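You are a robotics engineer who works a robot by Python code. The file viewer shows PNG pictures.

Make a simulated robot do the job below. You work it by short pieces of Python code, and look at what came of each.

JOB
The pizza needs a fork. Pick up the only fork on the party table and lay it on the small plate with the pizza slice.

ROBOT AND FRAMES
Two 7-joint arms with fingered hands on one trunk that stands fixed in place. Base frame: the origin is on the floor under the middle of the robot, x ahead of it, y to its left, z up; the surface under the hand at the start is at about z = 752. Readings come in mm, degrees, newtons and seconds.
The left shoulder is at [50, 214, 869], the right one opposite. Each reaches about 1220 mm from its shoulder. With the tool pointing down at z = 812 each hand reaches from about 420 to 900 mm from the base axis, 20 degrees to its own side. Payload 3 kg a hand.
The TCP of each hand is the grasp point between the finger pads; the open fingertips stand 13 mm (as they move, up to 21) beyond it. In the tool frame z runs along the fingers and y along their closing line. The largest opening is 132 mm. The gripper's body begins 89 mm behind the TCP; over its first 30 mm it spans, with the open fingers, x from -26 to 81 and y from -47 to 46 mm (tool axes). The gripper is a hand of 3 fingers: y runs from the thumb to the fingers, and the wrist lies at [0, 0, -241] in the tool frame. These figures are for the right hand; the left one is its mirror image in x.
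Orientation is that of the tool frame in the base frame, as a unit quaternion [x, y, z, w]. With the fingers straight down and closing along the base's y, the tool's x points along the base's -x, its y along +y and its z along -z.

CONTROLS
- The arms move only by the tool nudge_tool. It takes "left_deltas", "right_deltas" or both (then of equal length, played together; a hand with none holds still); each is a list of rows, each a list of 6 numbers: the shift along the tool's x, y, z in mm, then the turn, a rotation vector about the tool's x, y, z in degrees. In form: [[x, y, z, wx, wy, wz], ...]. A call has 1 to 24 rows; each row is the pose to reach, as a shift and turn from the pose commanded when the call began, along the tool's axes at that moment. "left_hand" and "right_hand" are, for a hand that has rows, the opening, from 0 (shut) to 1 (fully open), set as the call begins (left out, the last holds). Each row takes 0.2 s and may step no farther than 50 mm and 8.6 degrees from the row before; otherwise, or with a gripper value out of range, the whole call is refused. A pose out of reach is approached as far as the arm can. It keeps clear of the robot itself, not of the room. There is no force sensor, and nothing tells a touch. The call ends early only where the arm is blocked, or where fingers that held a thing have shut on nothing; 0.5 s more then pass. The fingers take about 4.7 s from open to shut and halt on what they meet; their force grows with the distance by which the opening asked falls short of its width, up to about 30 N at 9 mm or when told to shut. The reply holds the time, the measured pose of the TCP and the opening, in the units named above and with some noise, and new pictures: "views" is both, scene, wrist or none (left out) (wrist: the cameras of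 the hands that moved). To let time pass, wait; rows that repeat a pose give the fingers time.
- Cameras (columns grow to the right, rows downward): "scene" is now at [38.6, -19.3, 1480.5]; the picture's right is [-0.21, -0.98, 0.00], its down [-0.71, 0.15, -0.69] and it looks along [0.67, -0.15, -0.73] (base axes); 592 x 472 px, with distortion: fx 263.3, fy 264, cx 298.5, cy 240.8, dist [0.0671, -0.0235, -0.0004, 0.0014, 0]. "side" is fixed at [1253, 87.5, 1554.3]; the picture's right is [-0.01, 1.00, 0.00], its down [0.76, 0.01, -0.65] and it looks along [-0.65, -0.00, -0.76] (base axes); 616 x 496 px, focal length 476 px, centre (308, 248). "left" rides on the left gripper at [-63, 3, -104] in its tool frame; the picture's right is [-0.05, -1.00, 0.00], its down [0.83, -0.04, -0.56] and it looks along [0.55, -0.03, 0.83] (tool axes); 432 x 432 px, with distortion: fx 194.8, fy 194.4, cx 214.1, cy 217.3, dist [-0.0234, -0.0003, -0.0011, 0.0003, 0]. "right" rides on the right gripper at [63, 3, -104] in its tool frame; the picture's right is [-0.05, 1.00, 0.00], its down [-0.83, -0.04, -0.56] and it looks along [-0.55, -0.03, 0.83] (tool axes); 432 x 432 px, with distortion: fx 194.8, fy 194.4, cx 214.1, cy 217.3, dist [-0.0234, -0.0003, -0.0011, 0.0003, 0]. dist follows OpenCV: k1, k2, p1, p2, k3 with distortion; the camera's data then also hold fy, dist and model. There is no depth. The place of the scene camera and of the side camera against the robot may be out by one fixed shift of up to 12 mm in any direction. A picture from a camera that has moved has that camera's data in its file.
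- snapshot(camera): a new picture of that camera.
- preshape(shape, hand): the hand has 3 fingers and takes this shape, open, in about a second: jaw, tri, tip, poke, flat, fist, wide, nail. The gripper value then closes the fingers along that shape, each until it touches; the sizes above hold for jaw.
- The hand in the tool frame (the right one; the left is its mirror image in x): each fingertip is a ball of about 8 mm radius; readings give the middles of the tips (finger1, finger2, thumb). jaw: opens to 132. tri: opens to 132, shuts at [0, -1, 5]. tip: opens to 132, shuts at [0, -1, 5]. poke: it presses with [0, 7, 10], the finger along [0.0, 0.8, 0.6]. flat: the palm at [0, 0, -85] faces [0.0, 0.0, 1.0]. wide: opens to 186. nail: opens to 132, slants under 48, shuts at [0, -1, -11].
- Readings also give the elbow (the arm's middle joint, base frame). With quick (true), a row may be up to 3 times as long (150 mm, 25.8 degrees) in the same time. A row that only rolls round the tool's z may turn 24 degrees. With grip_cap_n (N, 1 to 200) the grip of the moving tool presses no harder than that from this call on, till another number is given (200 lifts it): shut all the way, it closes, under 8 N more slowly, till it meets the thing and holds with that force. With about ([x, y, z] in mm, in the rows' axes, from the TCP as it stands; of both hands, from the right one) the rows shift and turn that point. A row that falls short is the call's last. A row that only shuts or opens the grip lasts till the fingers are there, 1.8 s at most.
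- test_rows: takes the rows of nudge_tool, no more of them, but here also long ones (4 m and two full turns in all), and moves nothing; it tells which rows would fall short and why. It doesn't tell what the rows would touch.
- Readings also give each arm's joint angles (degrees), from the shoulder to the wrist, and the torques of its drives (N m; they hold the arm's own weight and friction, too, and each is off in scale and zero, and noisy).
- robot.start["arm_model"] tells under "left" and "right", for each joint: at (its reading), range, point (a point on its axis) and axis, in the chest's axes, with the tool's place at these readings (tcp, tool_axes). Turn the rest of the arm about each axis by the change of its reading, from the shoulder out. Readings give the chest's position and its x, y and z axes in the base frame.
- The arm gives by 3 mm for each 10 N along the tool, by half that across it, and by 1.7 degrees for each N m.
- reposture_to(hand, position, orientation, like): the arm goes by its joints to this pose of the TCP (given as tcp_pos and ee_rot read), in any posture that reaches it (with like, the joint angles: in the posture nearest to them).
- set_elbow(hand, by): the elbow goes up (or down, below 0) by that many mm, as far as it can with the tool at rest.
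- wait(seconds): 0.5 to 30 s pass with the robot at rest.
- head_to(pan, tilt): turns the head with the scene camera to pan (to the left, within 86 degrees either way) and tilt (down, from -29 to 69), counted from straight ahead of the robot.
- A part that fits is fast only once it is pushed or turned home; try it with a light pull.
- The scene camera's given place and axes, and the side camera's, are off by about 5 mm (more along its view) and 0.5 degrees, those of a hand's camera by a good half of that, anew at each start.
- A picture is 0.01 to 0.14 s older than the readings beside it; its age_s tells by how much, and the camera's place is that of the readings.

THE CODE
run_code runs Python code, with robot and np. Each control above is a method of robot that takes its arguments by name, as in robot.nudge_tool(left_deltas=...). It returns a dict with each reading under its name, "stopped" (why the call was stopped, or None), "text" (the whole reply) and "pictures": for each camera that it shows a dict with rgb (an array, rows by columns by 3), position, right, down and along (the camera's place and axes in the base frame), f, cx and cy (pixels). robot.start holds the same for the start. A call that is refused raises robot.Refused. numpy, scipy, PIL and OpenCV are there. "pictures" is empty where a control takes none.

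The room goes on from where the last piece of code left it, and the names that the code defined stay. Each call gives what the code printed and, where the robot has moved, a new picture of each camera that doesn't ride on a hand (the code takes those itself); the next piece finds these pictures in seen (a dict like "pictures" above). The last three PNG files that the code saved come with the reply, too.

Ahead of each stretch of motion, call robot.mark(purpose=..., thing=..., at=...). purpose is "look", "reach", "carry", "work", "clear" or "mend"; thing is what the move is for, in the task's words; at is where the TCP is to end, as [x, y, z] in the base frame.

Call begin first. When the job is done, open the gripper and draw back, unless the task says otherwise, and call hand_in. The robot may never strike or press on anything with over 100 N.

Request:
begin()

```text
The code runs in /workdir/runs/start0.
clock: 0.0
left_tcp_pos: [697.1, 349.6, 995.7]
left_ee_rot: [0.0, 1.0, -0.001, 0.0]
left_finger_gap: 132.1
left_shape: jaw
left_fingertips: [[-11.9, 74.7, 5.6], [12.6, 74.2, 4.8], [0.0, -75.6, 3.6]]
left_joint angles: [10.3, 14.4, 1.1, 12.0, -1.6, 29.6, 78.2]
left_joint torques: [-0.58, -22.57, 1.4, -4.99, -0.14, 0.46, -0.08]
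left_elbow: [459.5, 298.5, 1342.8]
right_tcp_pos: [593.2, -211.9, 979.5]
right_ee_rot: [0.0, 1.0, 0.001, 0.0]
right_finger_gap: 131.8
right_shape: jaw
right_fingertips: [[12.2, 74.2, 4.7], [-11.5, 74.1, 5.4], [-0.4, -74.7, 3.4]]
right_joint angles: [-1.1, 8.1, 0.9, 21.5, -1.7, 23.2, -89.0]
right_joint torques: [0.9, -17.26, 1.79, -4.53, 0.2, 0.09, 0.05]
right_elbow: [376.8, -215.5, 1391.4]
chest position: [-0.5, -0.3, 953.2]
chest axes: [[1.0, 0.0, 0.0], [0.0, 1.0, 0.0], [0.0, 0.0, 1.0]]
head pan, tilt: [-12.3, 46.5]
at 0 s; pictures: scene, side
```

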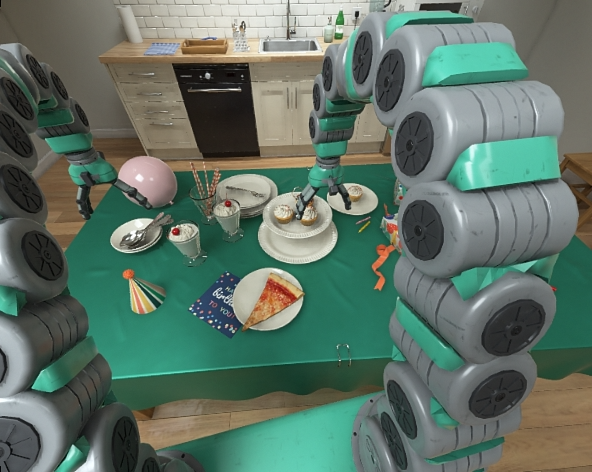

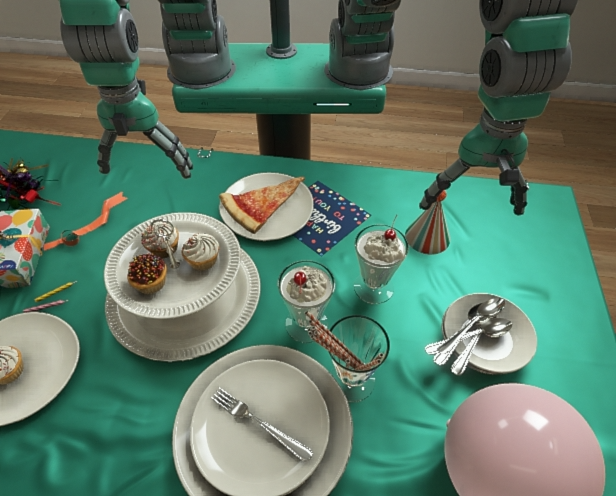

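```python
from PIL import Image
import cv2, json
print(robot.start.keys())
print(robot.start['arm_model'])
P=robot.start['pictures']
for k,v in P.items():
    print(k,{a:b for a,b in v.items() if a!='rgb'})
def crop(p,box,s,name):
    im=Image.fromarray(np.asarray(p['rgb']).astype(np.uint8)).crop(box)
    im=im.resize((im.width*s,im.height*s),Image.LANCZOS); im.save(name)
crop(P['side'],(160,300,400,496),5,'a.png')
crop(P['scene'],(170,150,350,350),5,'b.png')
L=robot.snapshot(camera='left')['pictures']['left']
R=robot.snapshot(camera='right')['pictures']['right']
Image.fromarray(np.hstack([L['rgb'],R['rgb']]).astype(np.uint8)).resize((1728,864),Image.LANCZOS).save('c.png')
for v in (L,R): print({a:b for a,b in v.items() if a!='rgb'})
```

```text
dict_keys(['stopped', 'text', 'clock', 'left_tcp_pos', 'left_ee_rot', 'left_finger_gap', 'left_shape', 'left_fingertips', 'left_joint angles', 'left_joint torques', 'left_elbow', 'right_tcp_pos', 'right_ee_rot', 'right_finger_gap', 'right_shape', 'right_fingertips', 'right_joint angles', 'right_joint torques', 'right_elbow', 'chest position', 'chest axes', 'head pan, tilt', 'pictures', 'arm_model'])
{'left': {'at': [10.32, 14.38, 1.07, 12.04, -1.57, 29.57, 78.24], 'range': [[-141.0, 141.0], [-24.0, 37.0], [-36.0, 36.0], [-17.0, 37.0], [-164.0, 164.0], [-39.0, 39.0], [-172.0, 172.0]], 'point': [[50.0, 213.8, -85.0], [104.4, 223.7, 139.8], [206.1, 243.6, 250.3], [458.2, 300.2, 392.2], [532.3, 315.6, 390.5], [696.6, 349.8, 284.2], [696.6, 349.8, 224.2]], 'axis': [[0.0, 0.0, 1.0], [-0.5376, 2.9514, 0.0], [-1.4357, -0.2615, 1.3677], [-0.8169, 3.9142, -0.1091], [-0.9788, -0.2036, 0.0229], [-0.6111, 2.9371, 0.0003], [0.0003, 0.0, 1.0]], 'slides': [False, False, False, False, False, False, False], 'tcp': [696.5, 349.8, 42.8], 'tool_axes':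 [[-1.0, 0.0001, 0.0003], [0.0001, 1.0, 0.0], [-0.0003, 0.0, -1.0]]}, 'right': {'at': [-1.09, 8.14, 0.88, 21.45, -1.72, 23.25, -89.05], 'range': [[-141.0, 141.0], [-24.0, 37.0], [-36.0, 36.0], [-17.0, 37.0], [-164.0, 164.0], [-39.0, 39.0], [-172.0, 172.0]], 'point': [[50.0, -213.7, -85.0], [82.0, -213.1, 147.7], [144.6, -213.1, 285.7], [376.0, -215.9, 438.1], [447.1, -214.7, 411.9], [593.4, -212.3, 267.5], [593.4, -212.3, 207.5]], 'axis': [[0.0, 0.0, -1.0], [-0.0571, 2.9995, 0.0], [1.8207, 0.0347, -0.827], [-0.0252, 3.9984, 0.1121], [0.9381, 0.0156, -0.3459], [-0.0501, 2.9996, -0.0004], [0.0003, -0.0001, -1.0]], 'slides': [False, False, False, False, False, False, False], 'tcp': [593.5, -212.3, 26.2], 'tool_axes': [[-1.0, -0.0001, -0.0003], [-0.0001, 1.0, -0.0001], [0.0003, -0.0001, -1.0]]}}
scene {'position': array([  38.6,  -19.3, 1480.5]), 'right': array([-0.2126, -0.9771,  0.    ]), 'down': array([-0.7094,  0.1544, -0.6877]), 'along': array([ 0.672 , -0.1462, -0.726 ]), 'f': 263.3, 'cx': 298.5, 'cy': 240.8, 'fy': 264.0, 'dist': array([ 0.0671, -0.0235, -0.0004,  0.0014,  0.    ]), 'model': 'radial', 'age_s': 0.048}
right {'position': array([ 532.1, -208.6, 1084.5]), 'right': array([5.110e-02, 9.987e-01, 8.000e-04]), 'down': array([ 0.8302, -0.0429,  0.5559]), 'along': array([ 0.5551, -0.0277, -0.8313]), 'f': 194.8, 'cx': 214.1, 'cy': 217.3, 'fy': 194.4, 'dist': array([-0.0234, -0.0003, -0.0011,  0.0003,  0.    ]), 'model': 'radial', 'age_s': 0.051}
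left {'position': array([ 759.6,  353.1, 1099.1]), 'right': array([ 5.280e-02, -9.987e-01, -3.000e-04]), 'down': array([-0.8314, -0.0441,  0.5539]), 'along': array([-0.5532, -0.029 , -0.8326]), 'f': 194.8, 'cx': 214.1, 'cy': 217.3, 'fy': 194.4, 'dist': array([-0.0234, -0.0003, -0.0011,  0.0003,  0.    ]), 'model': 'radial', 'age_s': 0.03}
side {'position': array([1253. ,   87.5, 1554.3]), 'right': array([-0.0073,  1.    ,  0.    ]), 'down': array([ 0.7634,  0.0056, -0.6458]), 'along': array([-0.6458, -0.0047, -0.7635]), 'f': 476.0, 'cx': 308.0, 'cy': 248.0, 'age_s': 0.034}
{'position': array([ 759.6,  353.1, 1099.1]), 'right': array([ 5.280e-02, -9.987e-01, -3.000e-04]), 'down': array([-0.8314, -0.0441,  0.5539]), 'along': array([-0.5532, -0.029 , -0.8326]), 'f': 194.8, 'cx': 214.1, 'cy': 217.3, 'fy': 194.4, 'dist': array([-0.0234, -0.0003, -0.0011,  0.0003,  0.    ]), 'model': 'radial', 'age_s': 0.03}
{'position': array([ 532.1, -208.6, 1084.5]), 'right': array([5.110e-02, 9.987e-01, 8.000e-04]), 'down': array([ 0.8302, -0.0429,  0.5559]), 'along': array([ 0.5551, -0.0277, -0.8313]), 'f': 194.8, 'cx': 214.1, 'cy': 217.3, 'fy': 194.4, 'dist': array([-0.0234, -0.0003, -0.0011,  0.0003,  0.    ]), 'model': 'radial', 'age_s': 0.051}
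at 0 s; pictures: a.png, b.png, c.png
```

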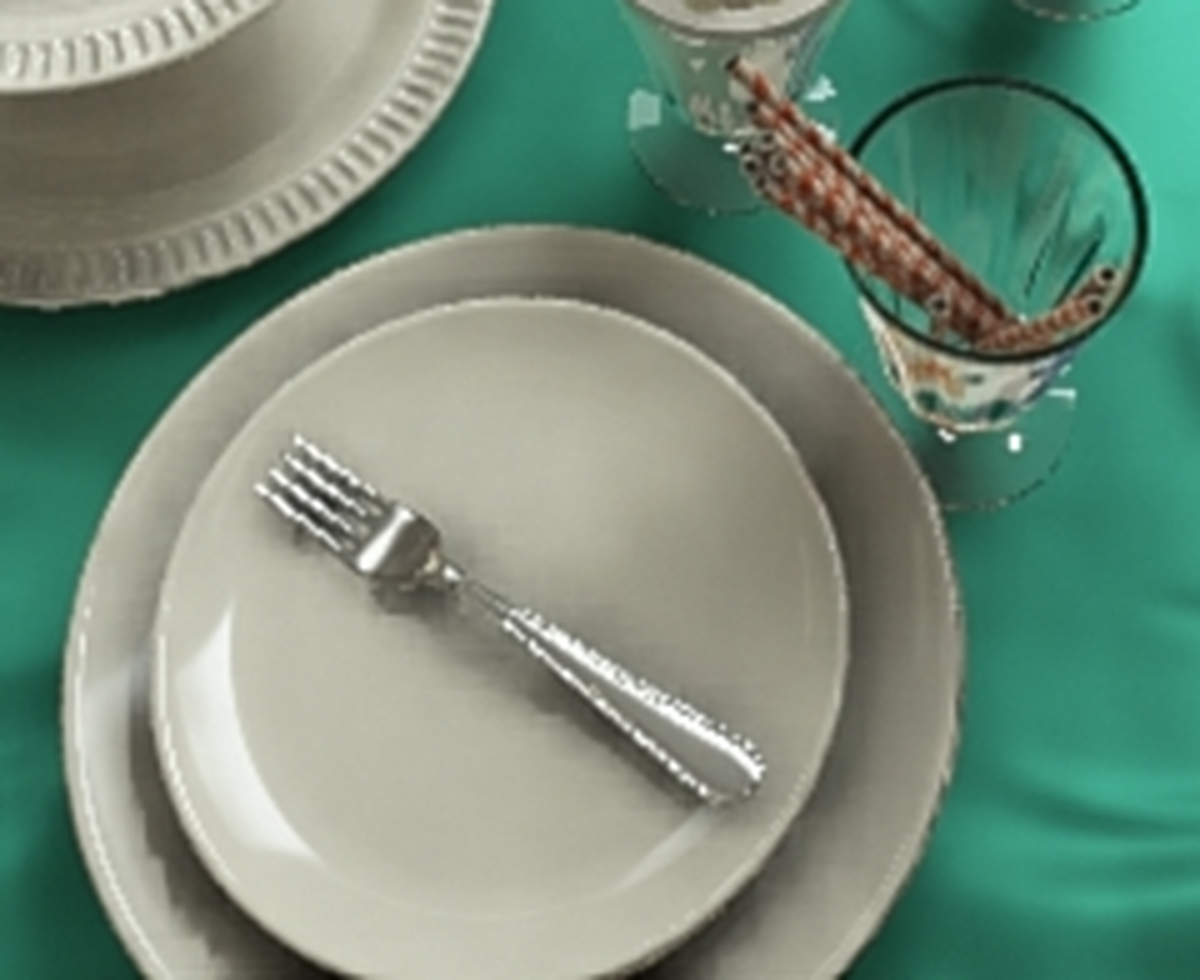

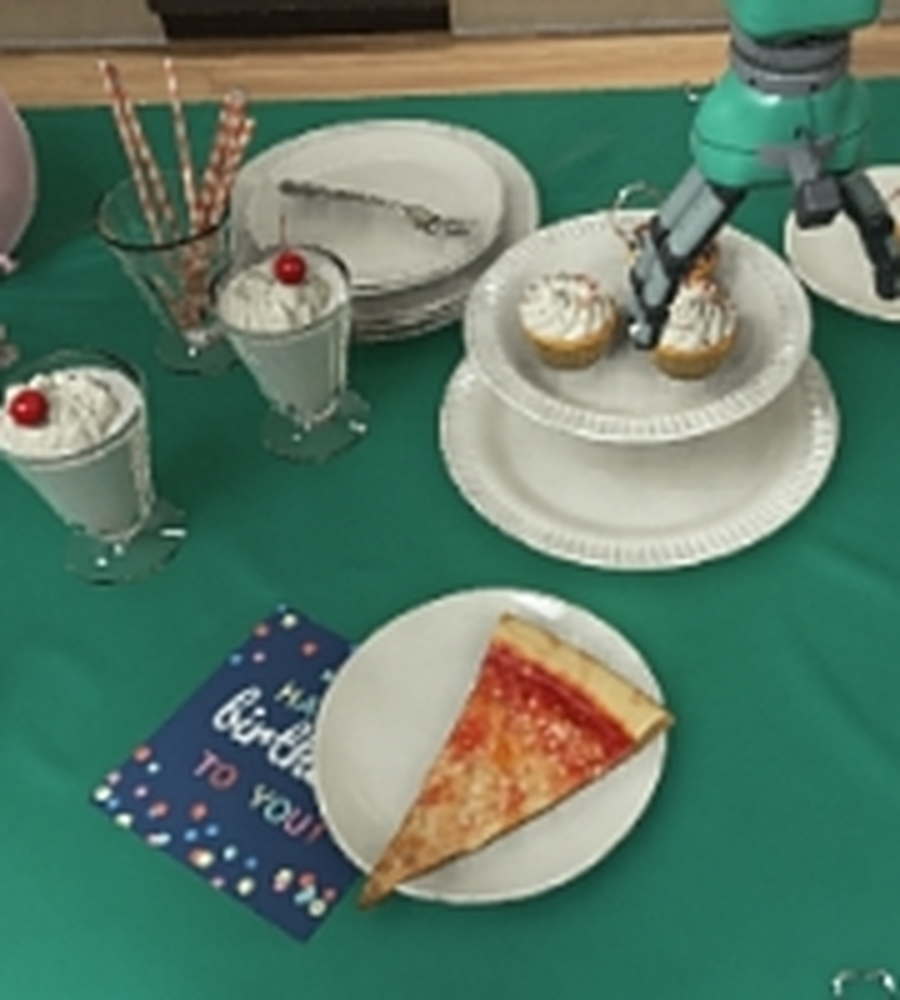

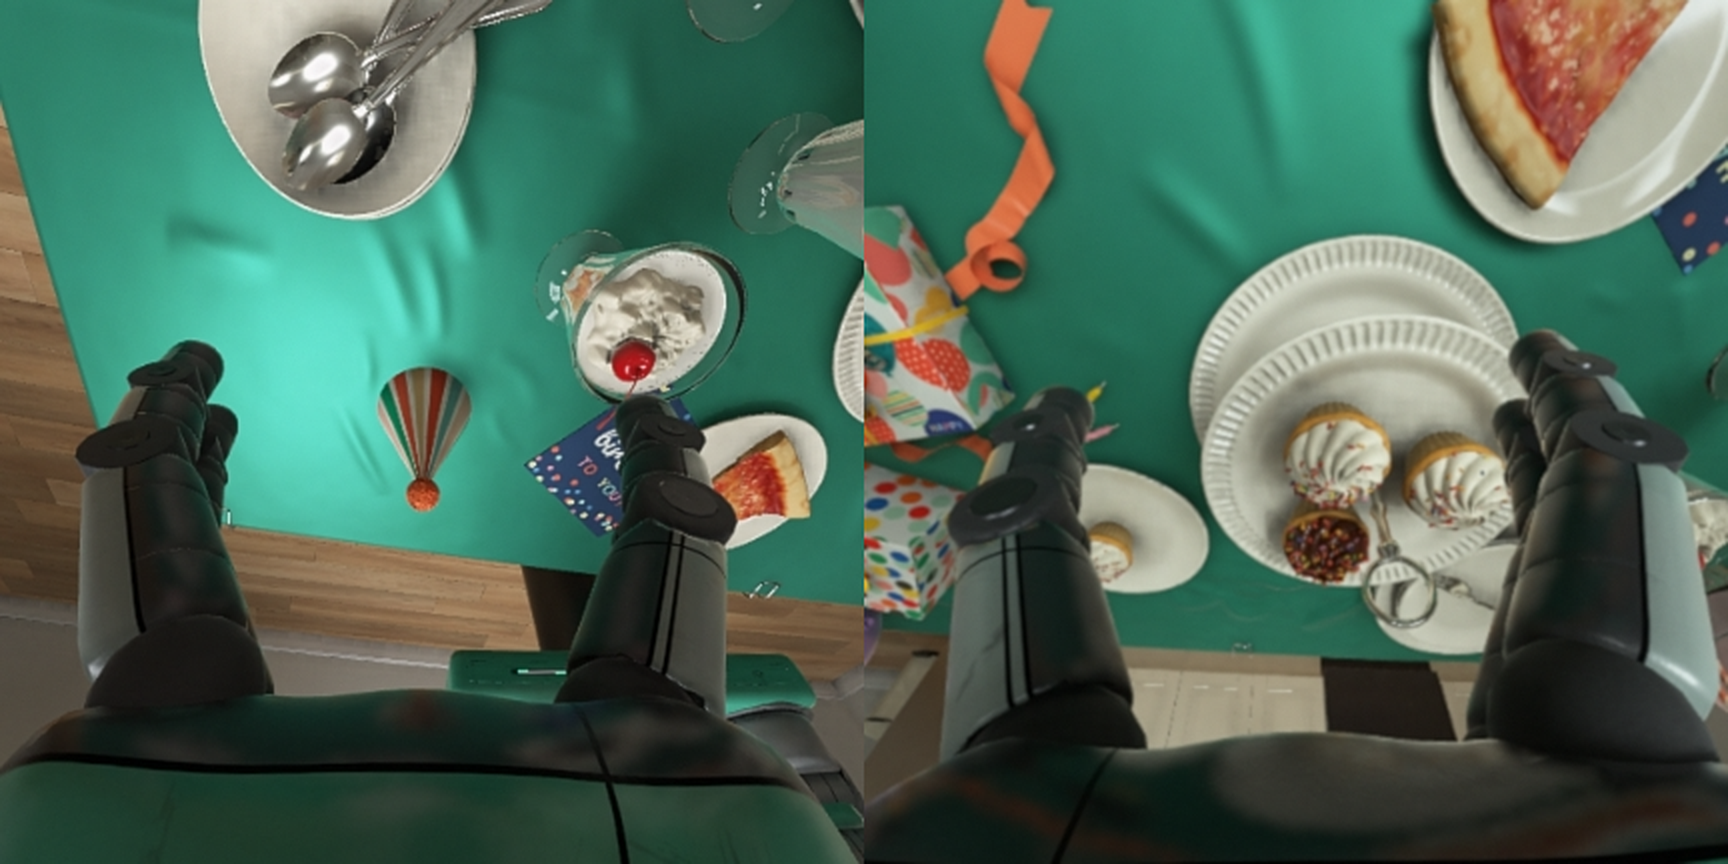

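```python
from scipy.spatial.transform import Rotation as Rot
np.set_printoptions(precision=1,suppress=True)
def K(p): return np.array([[p['f'],0,p['cx']],[0,p.get('fy',p['f']),p['cy']],[0,0,1.]])
def D(p): return np.array(p.get('dist',np.zeros(5)),float)
def Rm(p): return np.array([p['right'],p['down'],p['along']],float)
def ray(p,uv):
    x=cv2.undistortPoints(np.array([[uv]],float),K(p),D(p))[0,0]
    d=Rm(p).T@np.array([x[0],x[1],1]); return np.array(p['position'],float),d/np.linalg.norm(d)
def onz(p,uv,z):
    o,d=ray(p,uv); return o+d*(z-o[2])/d[2]
def proj(p,X):
    X=np.atleast_2d(np.array(X,float)); c=(X-p['position'])@Rm(p).T
    return cv2.projectPoints(c,np.zeros(3),np.zeros(3),K(p),D(p))[0][:,0]
def tri(*obs):
    A=np.zeros((3,3));b=np.zeros(3);rs=[]
    for p,uv in obs:
        o,d=ray(p,uv);M=np.eye(3)-np.outer(d,d);A+=M;b+=M@o;rs.append((o,M))
    X=np.linalg.solve(A,b);return X,[round(float(np.linalg.norm(M@(X-o))),1) for o,M in rs]
S=P['side'];C=P['scene']
a=lambda u,v:(160+u/5-.5,300+v/5-.5)
b=lambda u,v:(170+u/5-.5,150+v/5-.5)
print('handle end',tri((S,a(742,790)),(C,b(280,186))))
print('tines',tri((S,a(275,462)),(C,b(473,228))))
print('neck',tri((S,a(445,572)),(C,b(405,209))))
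print('cherry1',tri((S,(300,278)),(C,b(290,268))))
print('cherry2',tri((S,(390,235)),(C,b(28,407))),tri((S,(390,235)),(L,(316,180))))
print('straw',tri((S,a(735,65)),(C,b(250,122))))
print('straw2',tri((S,a(765,160)),(C,b(235,95))))
print('straw3',tri((S,a(938,303)),(C,b(168,62))))
print('straw4',tri((S,a(1100,290)),(C,b(103,65))))
print('pizza tip',tri((S,(303,178)),(C,b(363,908))))
print('pizza corner',tri((S,(220,195)),(C,b(675,718))))
print('pizza corner2',tri((S,(254,233)),(C,b(503,614))), tri((S,(254,233)),(R,(337,104))))
print('hat',tri((S,(441,196)),(C,(128,274)),(L,(211,247))))
crop(S,(200,150,400,270),6,'a.png')
crop(S,(90,190,290,370),5,'b.png')
crop(C,(215,165,290,225),12,'c.png')
```

```text
handle end (array([1034. ,   85.3,  813.7]), [0.4, 0.4])
tines (array([935.3, -67.3, 817.8]), [1.6, 1.6])
neck (array([971.3, -12.1, 818.7]), [4.5, 4.5])
cherry1 (array([780.8,  67.8, 918.4]), [3.0, 3.0])
cherry2 (array([682.2, 227.2, 915.4]), [3.6, 3.6]) (array([678.4, 235.3, 904.5]), [6.1, 6.1])
straw (array([881. ,  80.5, 970.2]), [2.2, 2.2])
straw2 (array([913.7,  89.4, 972.8]), [1.9, 1.9])
straw3 (array([959.4, 135. , 977.6]), [2.1, 2.1])
straw4 (array([957.3, 178. , 981.3]), [1.7, 1.7])
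pizza tip (array([383.3,  66. , 786.7]), [3.1, 3.1])
pizza corner (array([ 455. , -124.5,  798.2]), [3.9, 3.9])
pizza corner2 (array([562.2, -36.7, 787. ]), [2.0, 2.0]) (array([556.4, -37.8, 778.2]), [2.4, 2.4])
hat (array([563.2, 345.2, 890.8]), [7.6, 5.4, 5.5])
at 0 s; pictures: a.png, b.png, c.png
```

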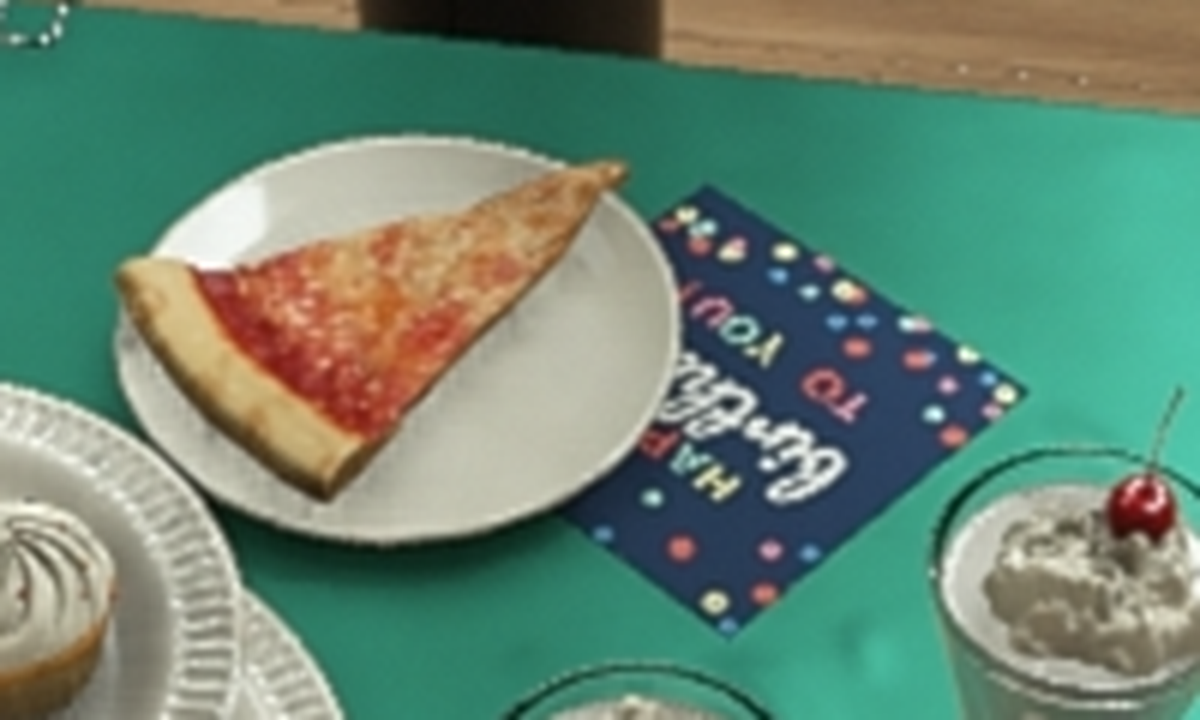

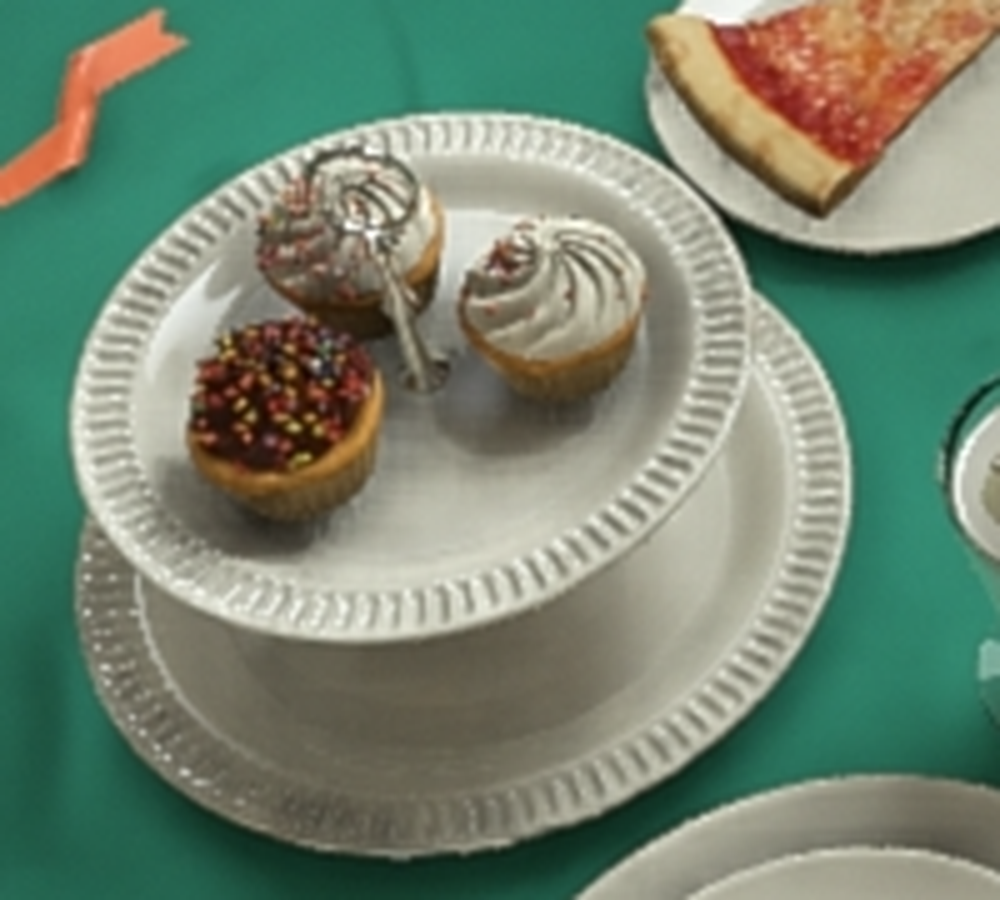

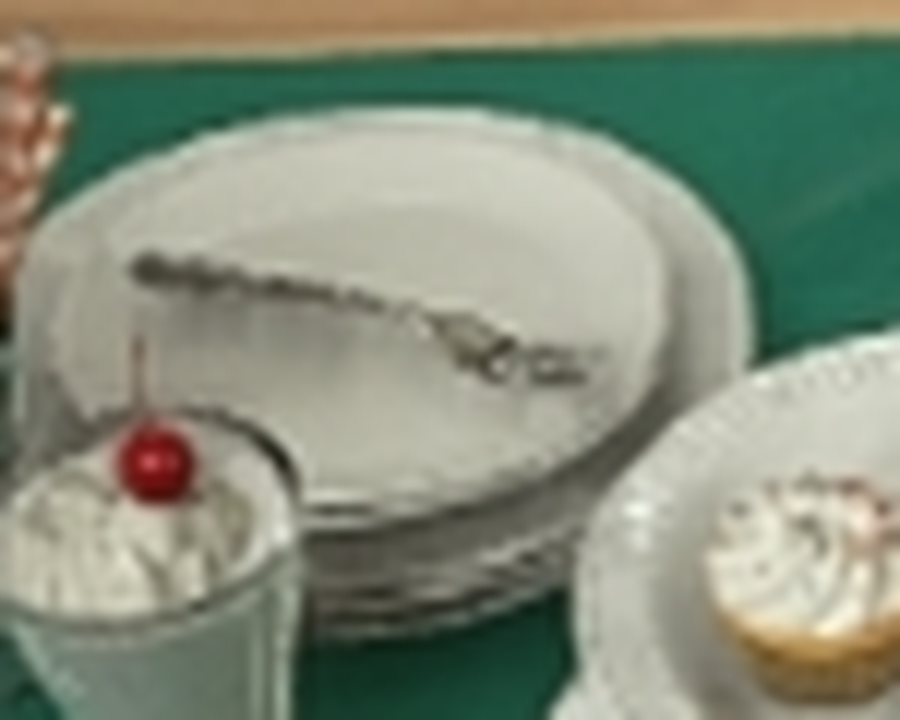

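```python
st=robot.start
cur={h:(np.array(st[h+'_tcp_pos'],float),Rot.from_quat(st[h+'_ee_rot'])) for h in('left','right')}
def row(h,p,Rt):
    p0,R0=cur[h]
    return list(map(float,np.r_[R0.inv().apply(np.array(p,float)-p0),(R0.inv()*Rt).as_rotvec(degrees=True)]))
Rdown=Rot.from_quat([0,1,0,0])
def ori(yaw,tilt=0,az=0):
    # tool z leans toward azimuth az by tilt
    ax=np.array([np.sin(np.radians(az)),-np.cos(np.radians(az)),0])
    return Rot.from_rotvec(ax*np.radians(tilt))*Rot.from_euler('z',yaw,degrees=True)*Rdown
print(ori(0,30,0).apply([0,0,1])*100)
for h,yaw,t,az in [('right',57,0,0),('right',57,20,14),('right',57,30,14),('right',57,40,14),('right',57,45,57),('left',57,0,0),('left',57,30,-12)]:
    r=robot.test_rows(**{h+'_deltas':[row(h,[985,8,820],ori(yaw,t,az))]})
    print(h,yaw,t,az,r['text'])
print(r.keys())
```

```text
[ 50.    0.  -86.6]
right 57 0 0 right hand would fall short: row 1 (row 1: joint 6 at its end (1 is at the shoulder); short by 187.0 mm and 22.0 degrees; no clear posture reaches the last pose from here)
right fingertips at the last pose, as now bent (base frame): [[917.0, 37.0, 815.0], [930.0, 58.0, 815.0], [1048.0, -34.0, 816.0]]
right 57 20 14 right hand would fall short: row 1 (row 1: the arm can't take that pose from this posture; short by 82.0 mm and 10.0 degrees; no clear posture reaches the last pose from here; it does with the tool turned by [3.0, -15.0, 0.0] degrees about the base axes)
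right fingertips at the last pose, as now bent (base frame): [[922.0, 39.0, 795.0], [934.0, 59.0, 801.0], [1047.0, -34.0, 834.0]]
right 57 30 14 right hand would fall short: row 1 (row 1: the arm can't take that pose from this posture; short by 11.0 mm and 1.0 degrees; no clear posture reaches the last pose from here; it does with the tool turned by [-7.0, -12.0, -5.0] degrees about the base axes)
right fingertips at the last pose, as now bent (base frame): [[927.0, 40.0, 786.0], [938.0, 60.0, 795.0], [1043.0, -35.0, 842.0]]
right 57 40 14 every row is in reach
right fingertips at the last pose, as now bent (base frame): [[933.0, 42.0, 778.0], [942.0, 61.0, 789.0], [1039.0, -36.0, 850.0]]
right 57 45 57 right hand would fall short: row 1 (row 1: the arm can't take that pose from this posture; short by 17.0 mm and 2.0 degrees; no clear posture reaches the last pose from here; it does with the tool turned by [-6.0, -9.0, -11.0] degrees about the base axes)
right fingertips at the last pose, as now bent (base frame): [[921.0, 43.0, 808.0], [930.0, 58.0, 825.0], [1050.0, -31.0, 817.0]]
left 57 0 0 left hand would fall short: row 1 (row 1: joint 6 at its end (1 is at the shoulder); short by 246.0 mm and 30.0 degrees; no clear posture reaches the last pose from here)
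left fingertips at the last pose, as now bent (base frame): [[929.0, 59.0, 815.0], [916.0, 39.0, 815.0], [1047.0, -32.0, 816.0]]
left 57 30 -12 left hand would fall short: row 1 (row 1: the arm can't take that pose from this posture; short by 4.0 mm and 0.0 degrees; no clear posture reaches the last pose from here; it does with the tool turned by [-7.0, -13.0, -3.0] degrees about the base axes)
left fingertips at the last pose, as now bent (base frame): [[940.0, 57.0, 783.0], [928.0, 36.0, 779.0], [1040.0, -31.0, 852.0]]
dict_keys(['stopped', 'text', 'left hand would fall short', 'left fingertips at the last pose, as now bent (base frame)', 'pictures'])
at 0 s; pictures: scene, side
```

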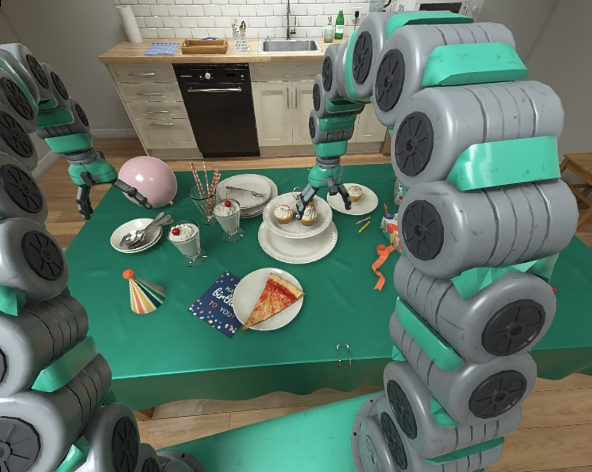

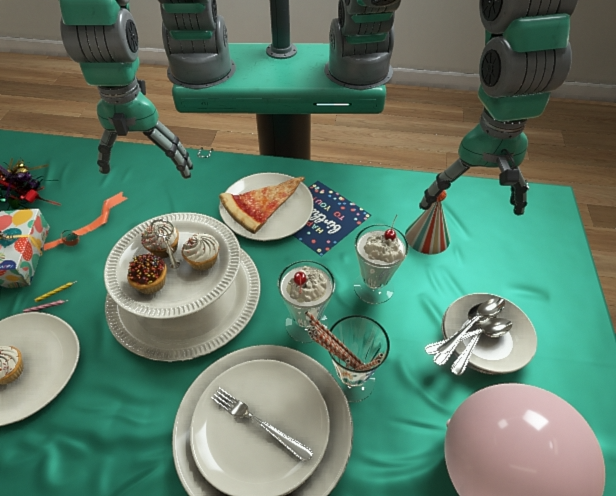

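```python
from scipy.optimize import least_squares
def fk(q):
    q=np.radians(q);p=np.array([50,-213.7,953.2]);Rr=Rot.from_rotvec([0,0,-q[0]]);pts=[p.copy()]
    seq=[('y',q[1],75.8)]*3+[('x',q[2],75.8)]*2+[('y',q[3],75.8)]*4+[('z',q[4],65.3)]+[('y',q[5],75.8)]*2+[('y',q[5],60),('z',q[6],181.3)]
    for ax,an,l in seq:
        Rr=Rr*Rot.from_euler(ax,an);p=p+Rr.apply([0,0,l]);pts.append(p.copy())
    return np.array(pts),Rr
q0=np.array(st['arm_model']['right']['at']);rng=np.array(st['arm_model']['right']['range'])
pts,Rr=fk(q0);print(pts);print(Rr.as_matrix()*100)
Roff=Rr.inv()*Rdown;print(Roff.as_rotvec(degrees=True))
def ik(p,Rt,qi=q0,w=0.02):
    def f(q):
        pts,Rr=fk(q);return np.r_[pts[-1]-p,5*((Rr*Roff).inv()*Rt).as_rotvec(degrees=True),w*q[2]]
    s=least_squares(f,np.clip(qi,rng[:,0]+1.1,rng[:,1]-1.1),bounds=(rng[:,0]+1,rng[:,1]-1),max_nfev=60);return s.x,np.linalg.norm(s.fun[:6])
# cake stand
sb=lambda u,v:(90+u/5-.5,190+v/5-.5)
rc=lambda u,v:((u-864)/2-.5,v/2-.5)
print('ring centre',tri((S,sb(362,190)),(R,rc(1400,592))))
print('ring top',tri((S,sb(355,148)),(R,rc(1405,626))),tri((S,sb(355,148)),(C,b(636,184))))
def fitcircle(obs,x0):
    def f(x):
        return np.array([np.linalg.norm(onz(p,uv,x[2])[:2]-x[:2])-x[3] for p,uv in obs])
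    s=least_squares(f,x0);return s.x,np.abs(s.fun).max()
print('stand top',fitcircle([(S,sb(*u)) for u in[(72,420),(360,643),(752,320),(480,113),(620,555),(150,580)]]+[(C,b(*u)) for u in[(465,325),(640,442),(811,325),(560,225)]]+[(R,rc(*u)) for u in[(1202,450),(1390,314),(1260,555)]],[735,-140,880,105]))
cc=lambda u,v:(215+u/12-.5,165+v/12-.5)
print('fork plate',fitcircle([(S,a(*u)) for u in[(152,680),(530,296),(850,630),(250,910),(760,865),(270,400),(760,410)]]+[(C,cc(*u)) for u in[(670,300),(380,520),(400,115),(580,440),(55,350),(580,170)]],[985,10,820,103]))
sa=lambda u,v:(200+u/6-.5,150+v/6-.5)
print('pizza plate',fitcircle([(S,sa(*u)) for u in[(115,355),(400,135),(682,320),(380,545),(600,478),(200,485),(240,180)]]+[(C,b(*u)) for u in[(313,750),(500,589),(668,740),(485,903),(370,632),(610,855)]],[478,-15,775,103]))
print('napkin',tri((S,sa(1028,391)),(C,b(88,799))),tri((S,sa(707,184)),(C,b(306,942))),tri((S,sa(731,640)),(C,b(281,601))))
print('napkin w hands',tri((S,sa(731,640)),(R,rc(1684,275))),tri((S,sa(1028,391)),(L,(525/2-.5,464/2-.5))),onz(R,rc(1684,275),753),onz(L,(525/2-.5,464/2-.5),753))
def draw(p,X,box,s,name,rad=3):
    im=cv2.resize(np.asarray(p['rgb']).astype(np.uint8)[box[1]:box[3],box[0]:box[2]],None,fx=s,fy=s,interpolation=cv2.INTER_CUBIC)
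    if X is not None:
        for u in proj(p,X): cv2.circle(im,(int((u[0]+.5-box[0])*s),int((u[1]+.5-box[1])*s)),rad,(255,0,255),-1)
    Image.fromarray(im).save(name)
tipsR=cur['right'][0]+cur['right'][1].apply(st['right_fingertips']);tipsL=cur['left'][0]+cur['left'][1].apply(st['left_fingertips'])
draw(S,np.vstack([tipsR,pts[-5:]]),(40,0,220,200),5,'a.png')
draw(C,np.vstack([tipsR,pts[-8:]]),(270,0,450,230),5,'b.png')
draw(R,tipsR,(0,100,432,432),3,'c.png')
```

```text
[[  50.  -213.7  953.2]
 [  60.7 -213.5 1028.2]
 [  82.  -213.1 1101. ]
 [ 113.3 -212.5 1170. ]
 [ 144.7 -213.1 1239. ]
 [ 176.  -214.8 1308. ]
 [ 230.4 -215.9 1360.8]
 [ 300.4 -216.3 1390. ]
 [ 376.2 -215.9 1391.6]
 [ 447.3 -214.7 1365.4]
 [ 508.6 -213.7 1342.8]
 [ 563.6 -212.8 1290.7]
 [ 593.5 -212.3 1221. ]
 [ 593.5 -212.3 1161. ]
 [ 593.6 -212.3  979.7]]
[[   0. -100.    0.]
 [-100.   -0.   -0.]
 [   0.   -0. -100.]]
[-0.  0. 90.]
ring centre (array([ 711. , -162.8,  964.7]), [0.3, 0.3])
ring top (array([ 709.4, -163. ,  983.2]), [2.2, 2.2]) (array([ 718.8, -158.9,  994.3]), [2.7, 2.7])
stand top (array([ 716.5, -159.1,  883.5,  119.6]), np.float64(12.417051804349825))
fork plate (array([985.5,   8.2, 819.1, 109.5]), np.float64(11.113684804999707))
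pizza plate (array([475.4, -15.8, 789.6, 107.9]), np.float64(6.2114737231188))
napkin (array([492.9, 221.4, 773.2]), [4.1, 4.1]) (array([377.2,  99.9, 774.3]), [4.1, 4.1]) (array([615.4, 107.6, 773.2]), [3.6, 3.6])
napkin w hands (array([608.1, 108.3, 759.2]), [4.8, 4.8]) (array([491.5, 229.4, 760.5]), [9.3, 9.3]) [611.8 108.8 753. ] [497.  231.6 753. ]
at 0 s; pictures: a.png, b.png, c.png
```

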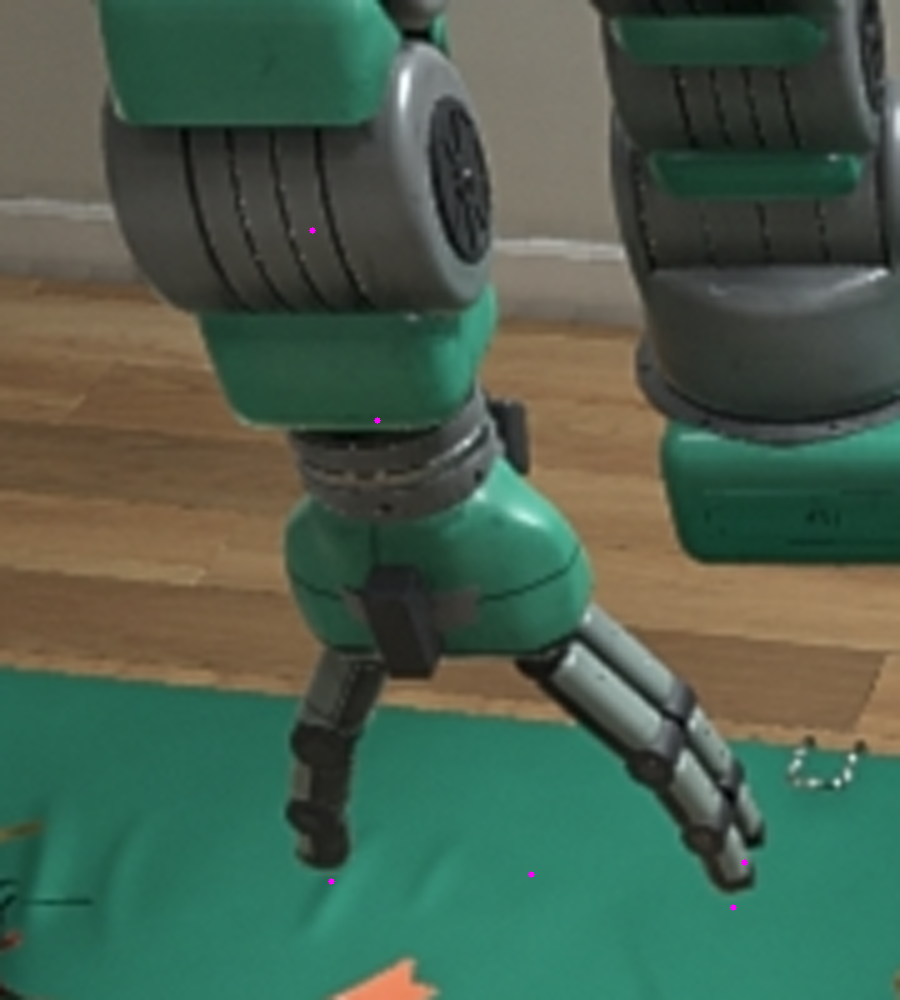

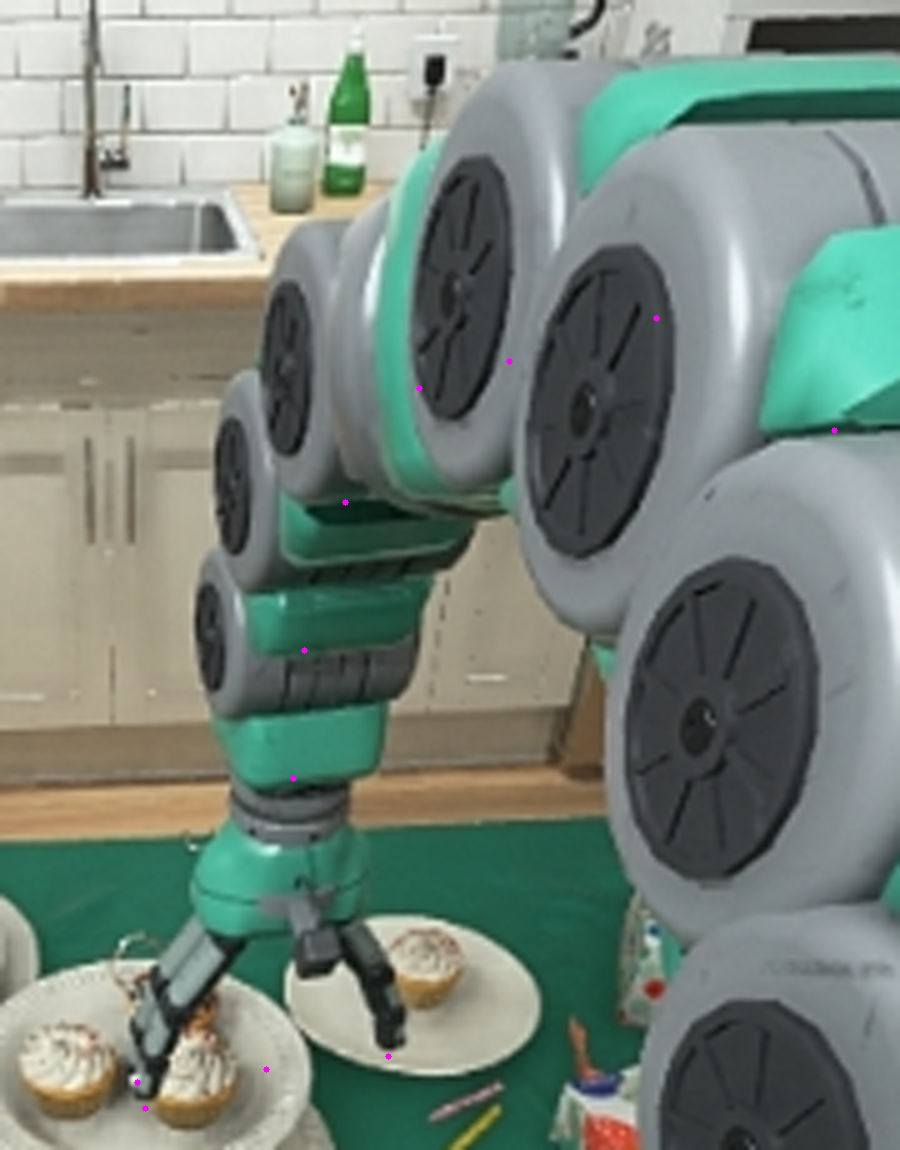

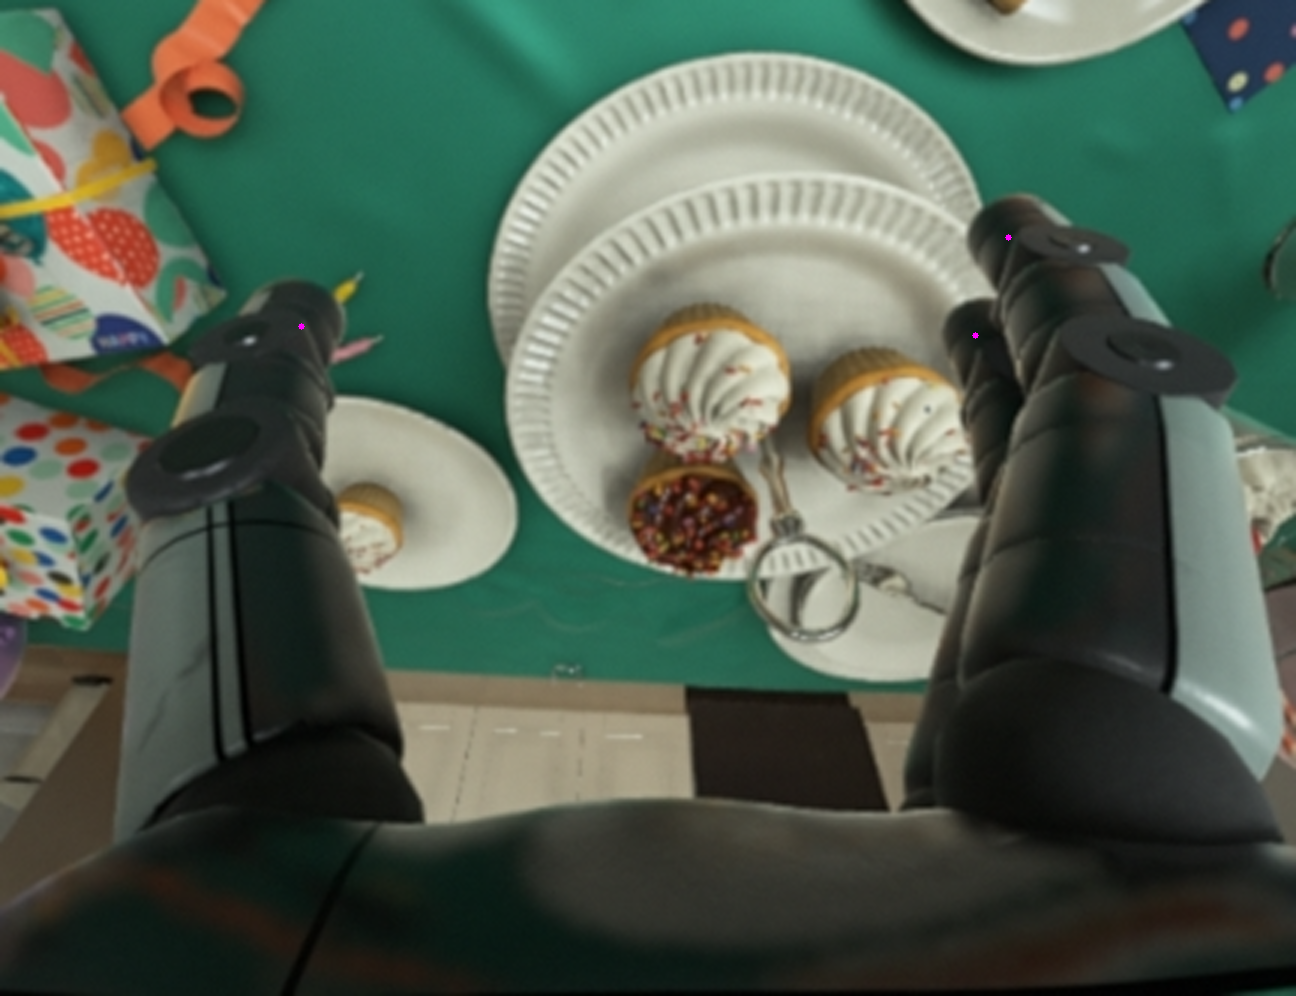

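```python
def avg(cam,n=4):
    ps=[robot.snapshot(camera=cam)['pictures'][cam] for i in range(n)]
    p=dict(ps[0]);p['rgb']=np.mean([np.asarray(q['rgb'],float) for q in ps],0).round().astype(np.uint8)
    for k in('position','right','down','along'):p[k]=np.mean([q[k] for q in ps],0)
    return p
draw(S,tipsL,(400,110,560,260),6,'a.png')
draw(C,tipsL,(50,140,200,320),6,'b.png')
draw(L,tipsL,(0,100,432,432),3,'c.png')
print(proj(S,tipsL),proj(C,tipsL),proj(L,tipsL),proj(S,tipsR),proj(C,tipsR),proj(R,tipsR),sep='\n')
print((proj(S,[R['position'],[656,-208,1084]])-[40,0])*5)
for g in ([985,8,805],[971,-12,805]):
  for az in (14,25,35,45,57):
    for t in range(24,60,2):
        q,e=ik(np.array(g),ori(57,t,az),np.array([-12,22,0,12,0,10,-130.]))
        if e<1:
            pts,_=fk(q);print(g,az,t,q,pts[-5:-2].round().tolist());break
```

```text
[[515.8 218.2]
 [511.6 207.2]
 [423.2 211.5]]
[[ 88.1 215.2]
 [ 85.2 220.8]
 [147.  210.1]]
[[ 92.4 181.7]
 [103.1 216.2]
 [330.4 211.5]]
[[188.5 172. ]
 [186.3 180.9]
 [105.8 175.7]]
[[298.6 221.3]
 [296.9 216. ]
 [347.1 210.8]]
[[335.7 178.5]
 [324.7 211.2]
 [ 99.9 208.2]]
[[501.6 523.4]
 [411.2 749.7]]
[985, 8, 805] 14 32 [ -13.2   30.3    0.    -1.6    0.5   21.2 -133.9] [[731.0, -54.0, 1075.0], [802.0, -37.0, 1055.0], [861.0, -23.0, 1010.0]]
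[985, 8, 805] 25 32 [ -11.2   32.2    0.3   -4.8    8.1   23.8 -136.9] [[737.0, -83.0, 1067.0], [809.0, -65.0, 1052.0], [868.0, -46.0, 1009.0]]
[985, 8, 805] 35 36 [  -8.1   29.9    0.    -0.3   17.9   20.  -143.4] [[742.0, -115.0, 1067.0], [812.0, -97.0, 1045.0], [869.0, -73.0, 1000.0]]
[985, 8, 805] 45 40 [  -5.2   31.    -0.    -1.6   27.4   21.2 -147.5] [[748.0, -150.0, 1051.0], [819.0, -130.0, 1032.0], [875.0, -102.0, 990.0]]
[985, 8, 805] 57 52 [  -2.5   33.8    1.6   -4.1   46.3   22.8 -154.7] [[752.0, -210.0, 1001.0], [824.0, -190.0, 986.0], [880.0, -151.0, 953.0]]
[971, -12, 805] 14 28 [ -12.    29.9    0.    -1.6    1.    22.9 -135.1] [[733.0, -68.0, 1087.0], [804.0, -53.0, 1066.0], [861.0, -39.0, 1018.0]]
[971, -12, 805] 25 28 [ -10.3   31.9    0.3   -5.     7.4   25.6 -137.3] [[737.0, -94.0, 1078.0], [810.0, -78.0, 1063.0], [868.0, -60.0, 1018.0]]
[971, -12, 805] 35 30 [  -8.5   32.     0.6   -4.9   13.9   25.5 -139.6] [[742.0, -120.0, 1073.0], [814.0, -103.0, 1058.0], [871.0, -81.0, 1014.0]]
[971, -12, 805] 45 34 [  -6.3   32.3    0.9   -4.8   22.2   25.3 -142.8] [[746.0, -152.0, 1063.0], [819.0, -134.0, 1048.0], [875.0, -107.0, 1005.0]]
[971, -12, 805] 57 44 [  -2.6   33.     1.5   -4.4   37.8   24.8 -149.6] [[751.0, -206.0, 1031.0], [823.0, -187.0, 1017.0], [879.0, -153.0, 978.0]]
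at 0 s; pictures: a.png, b.png, c.png
```

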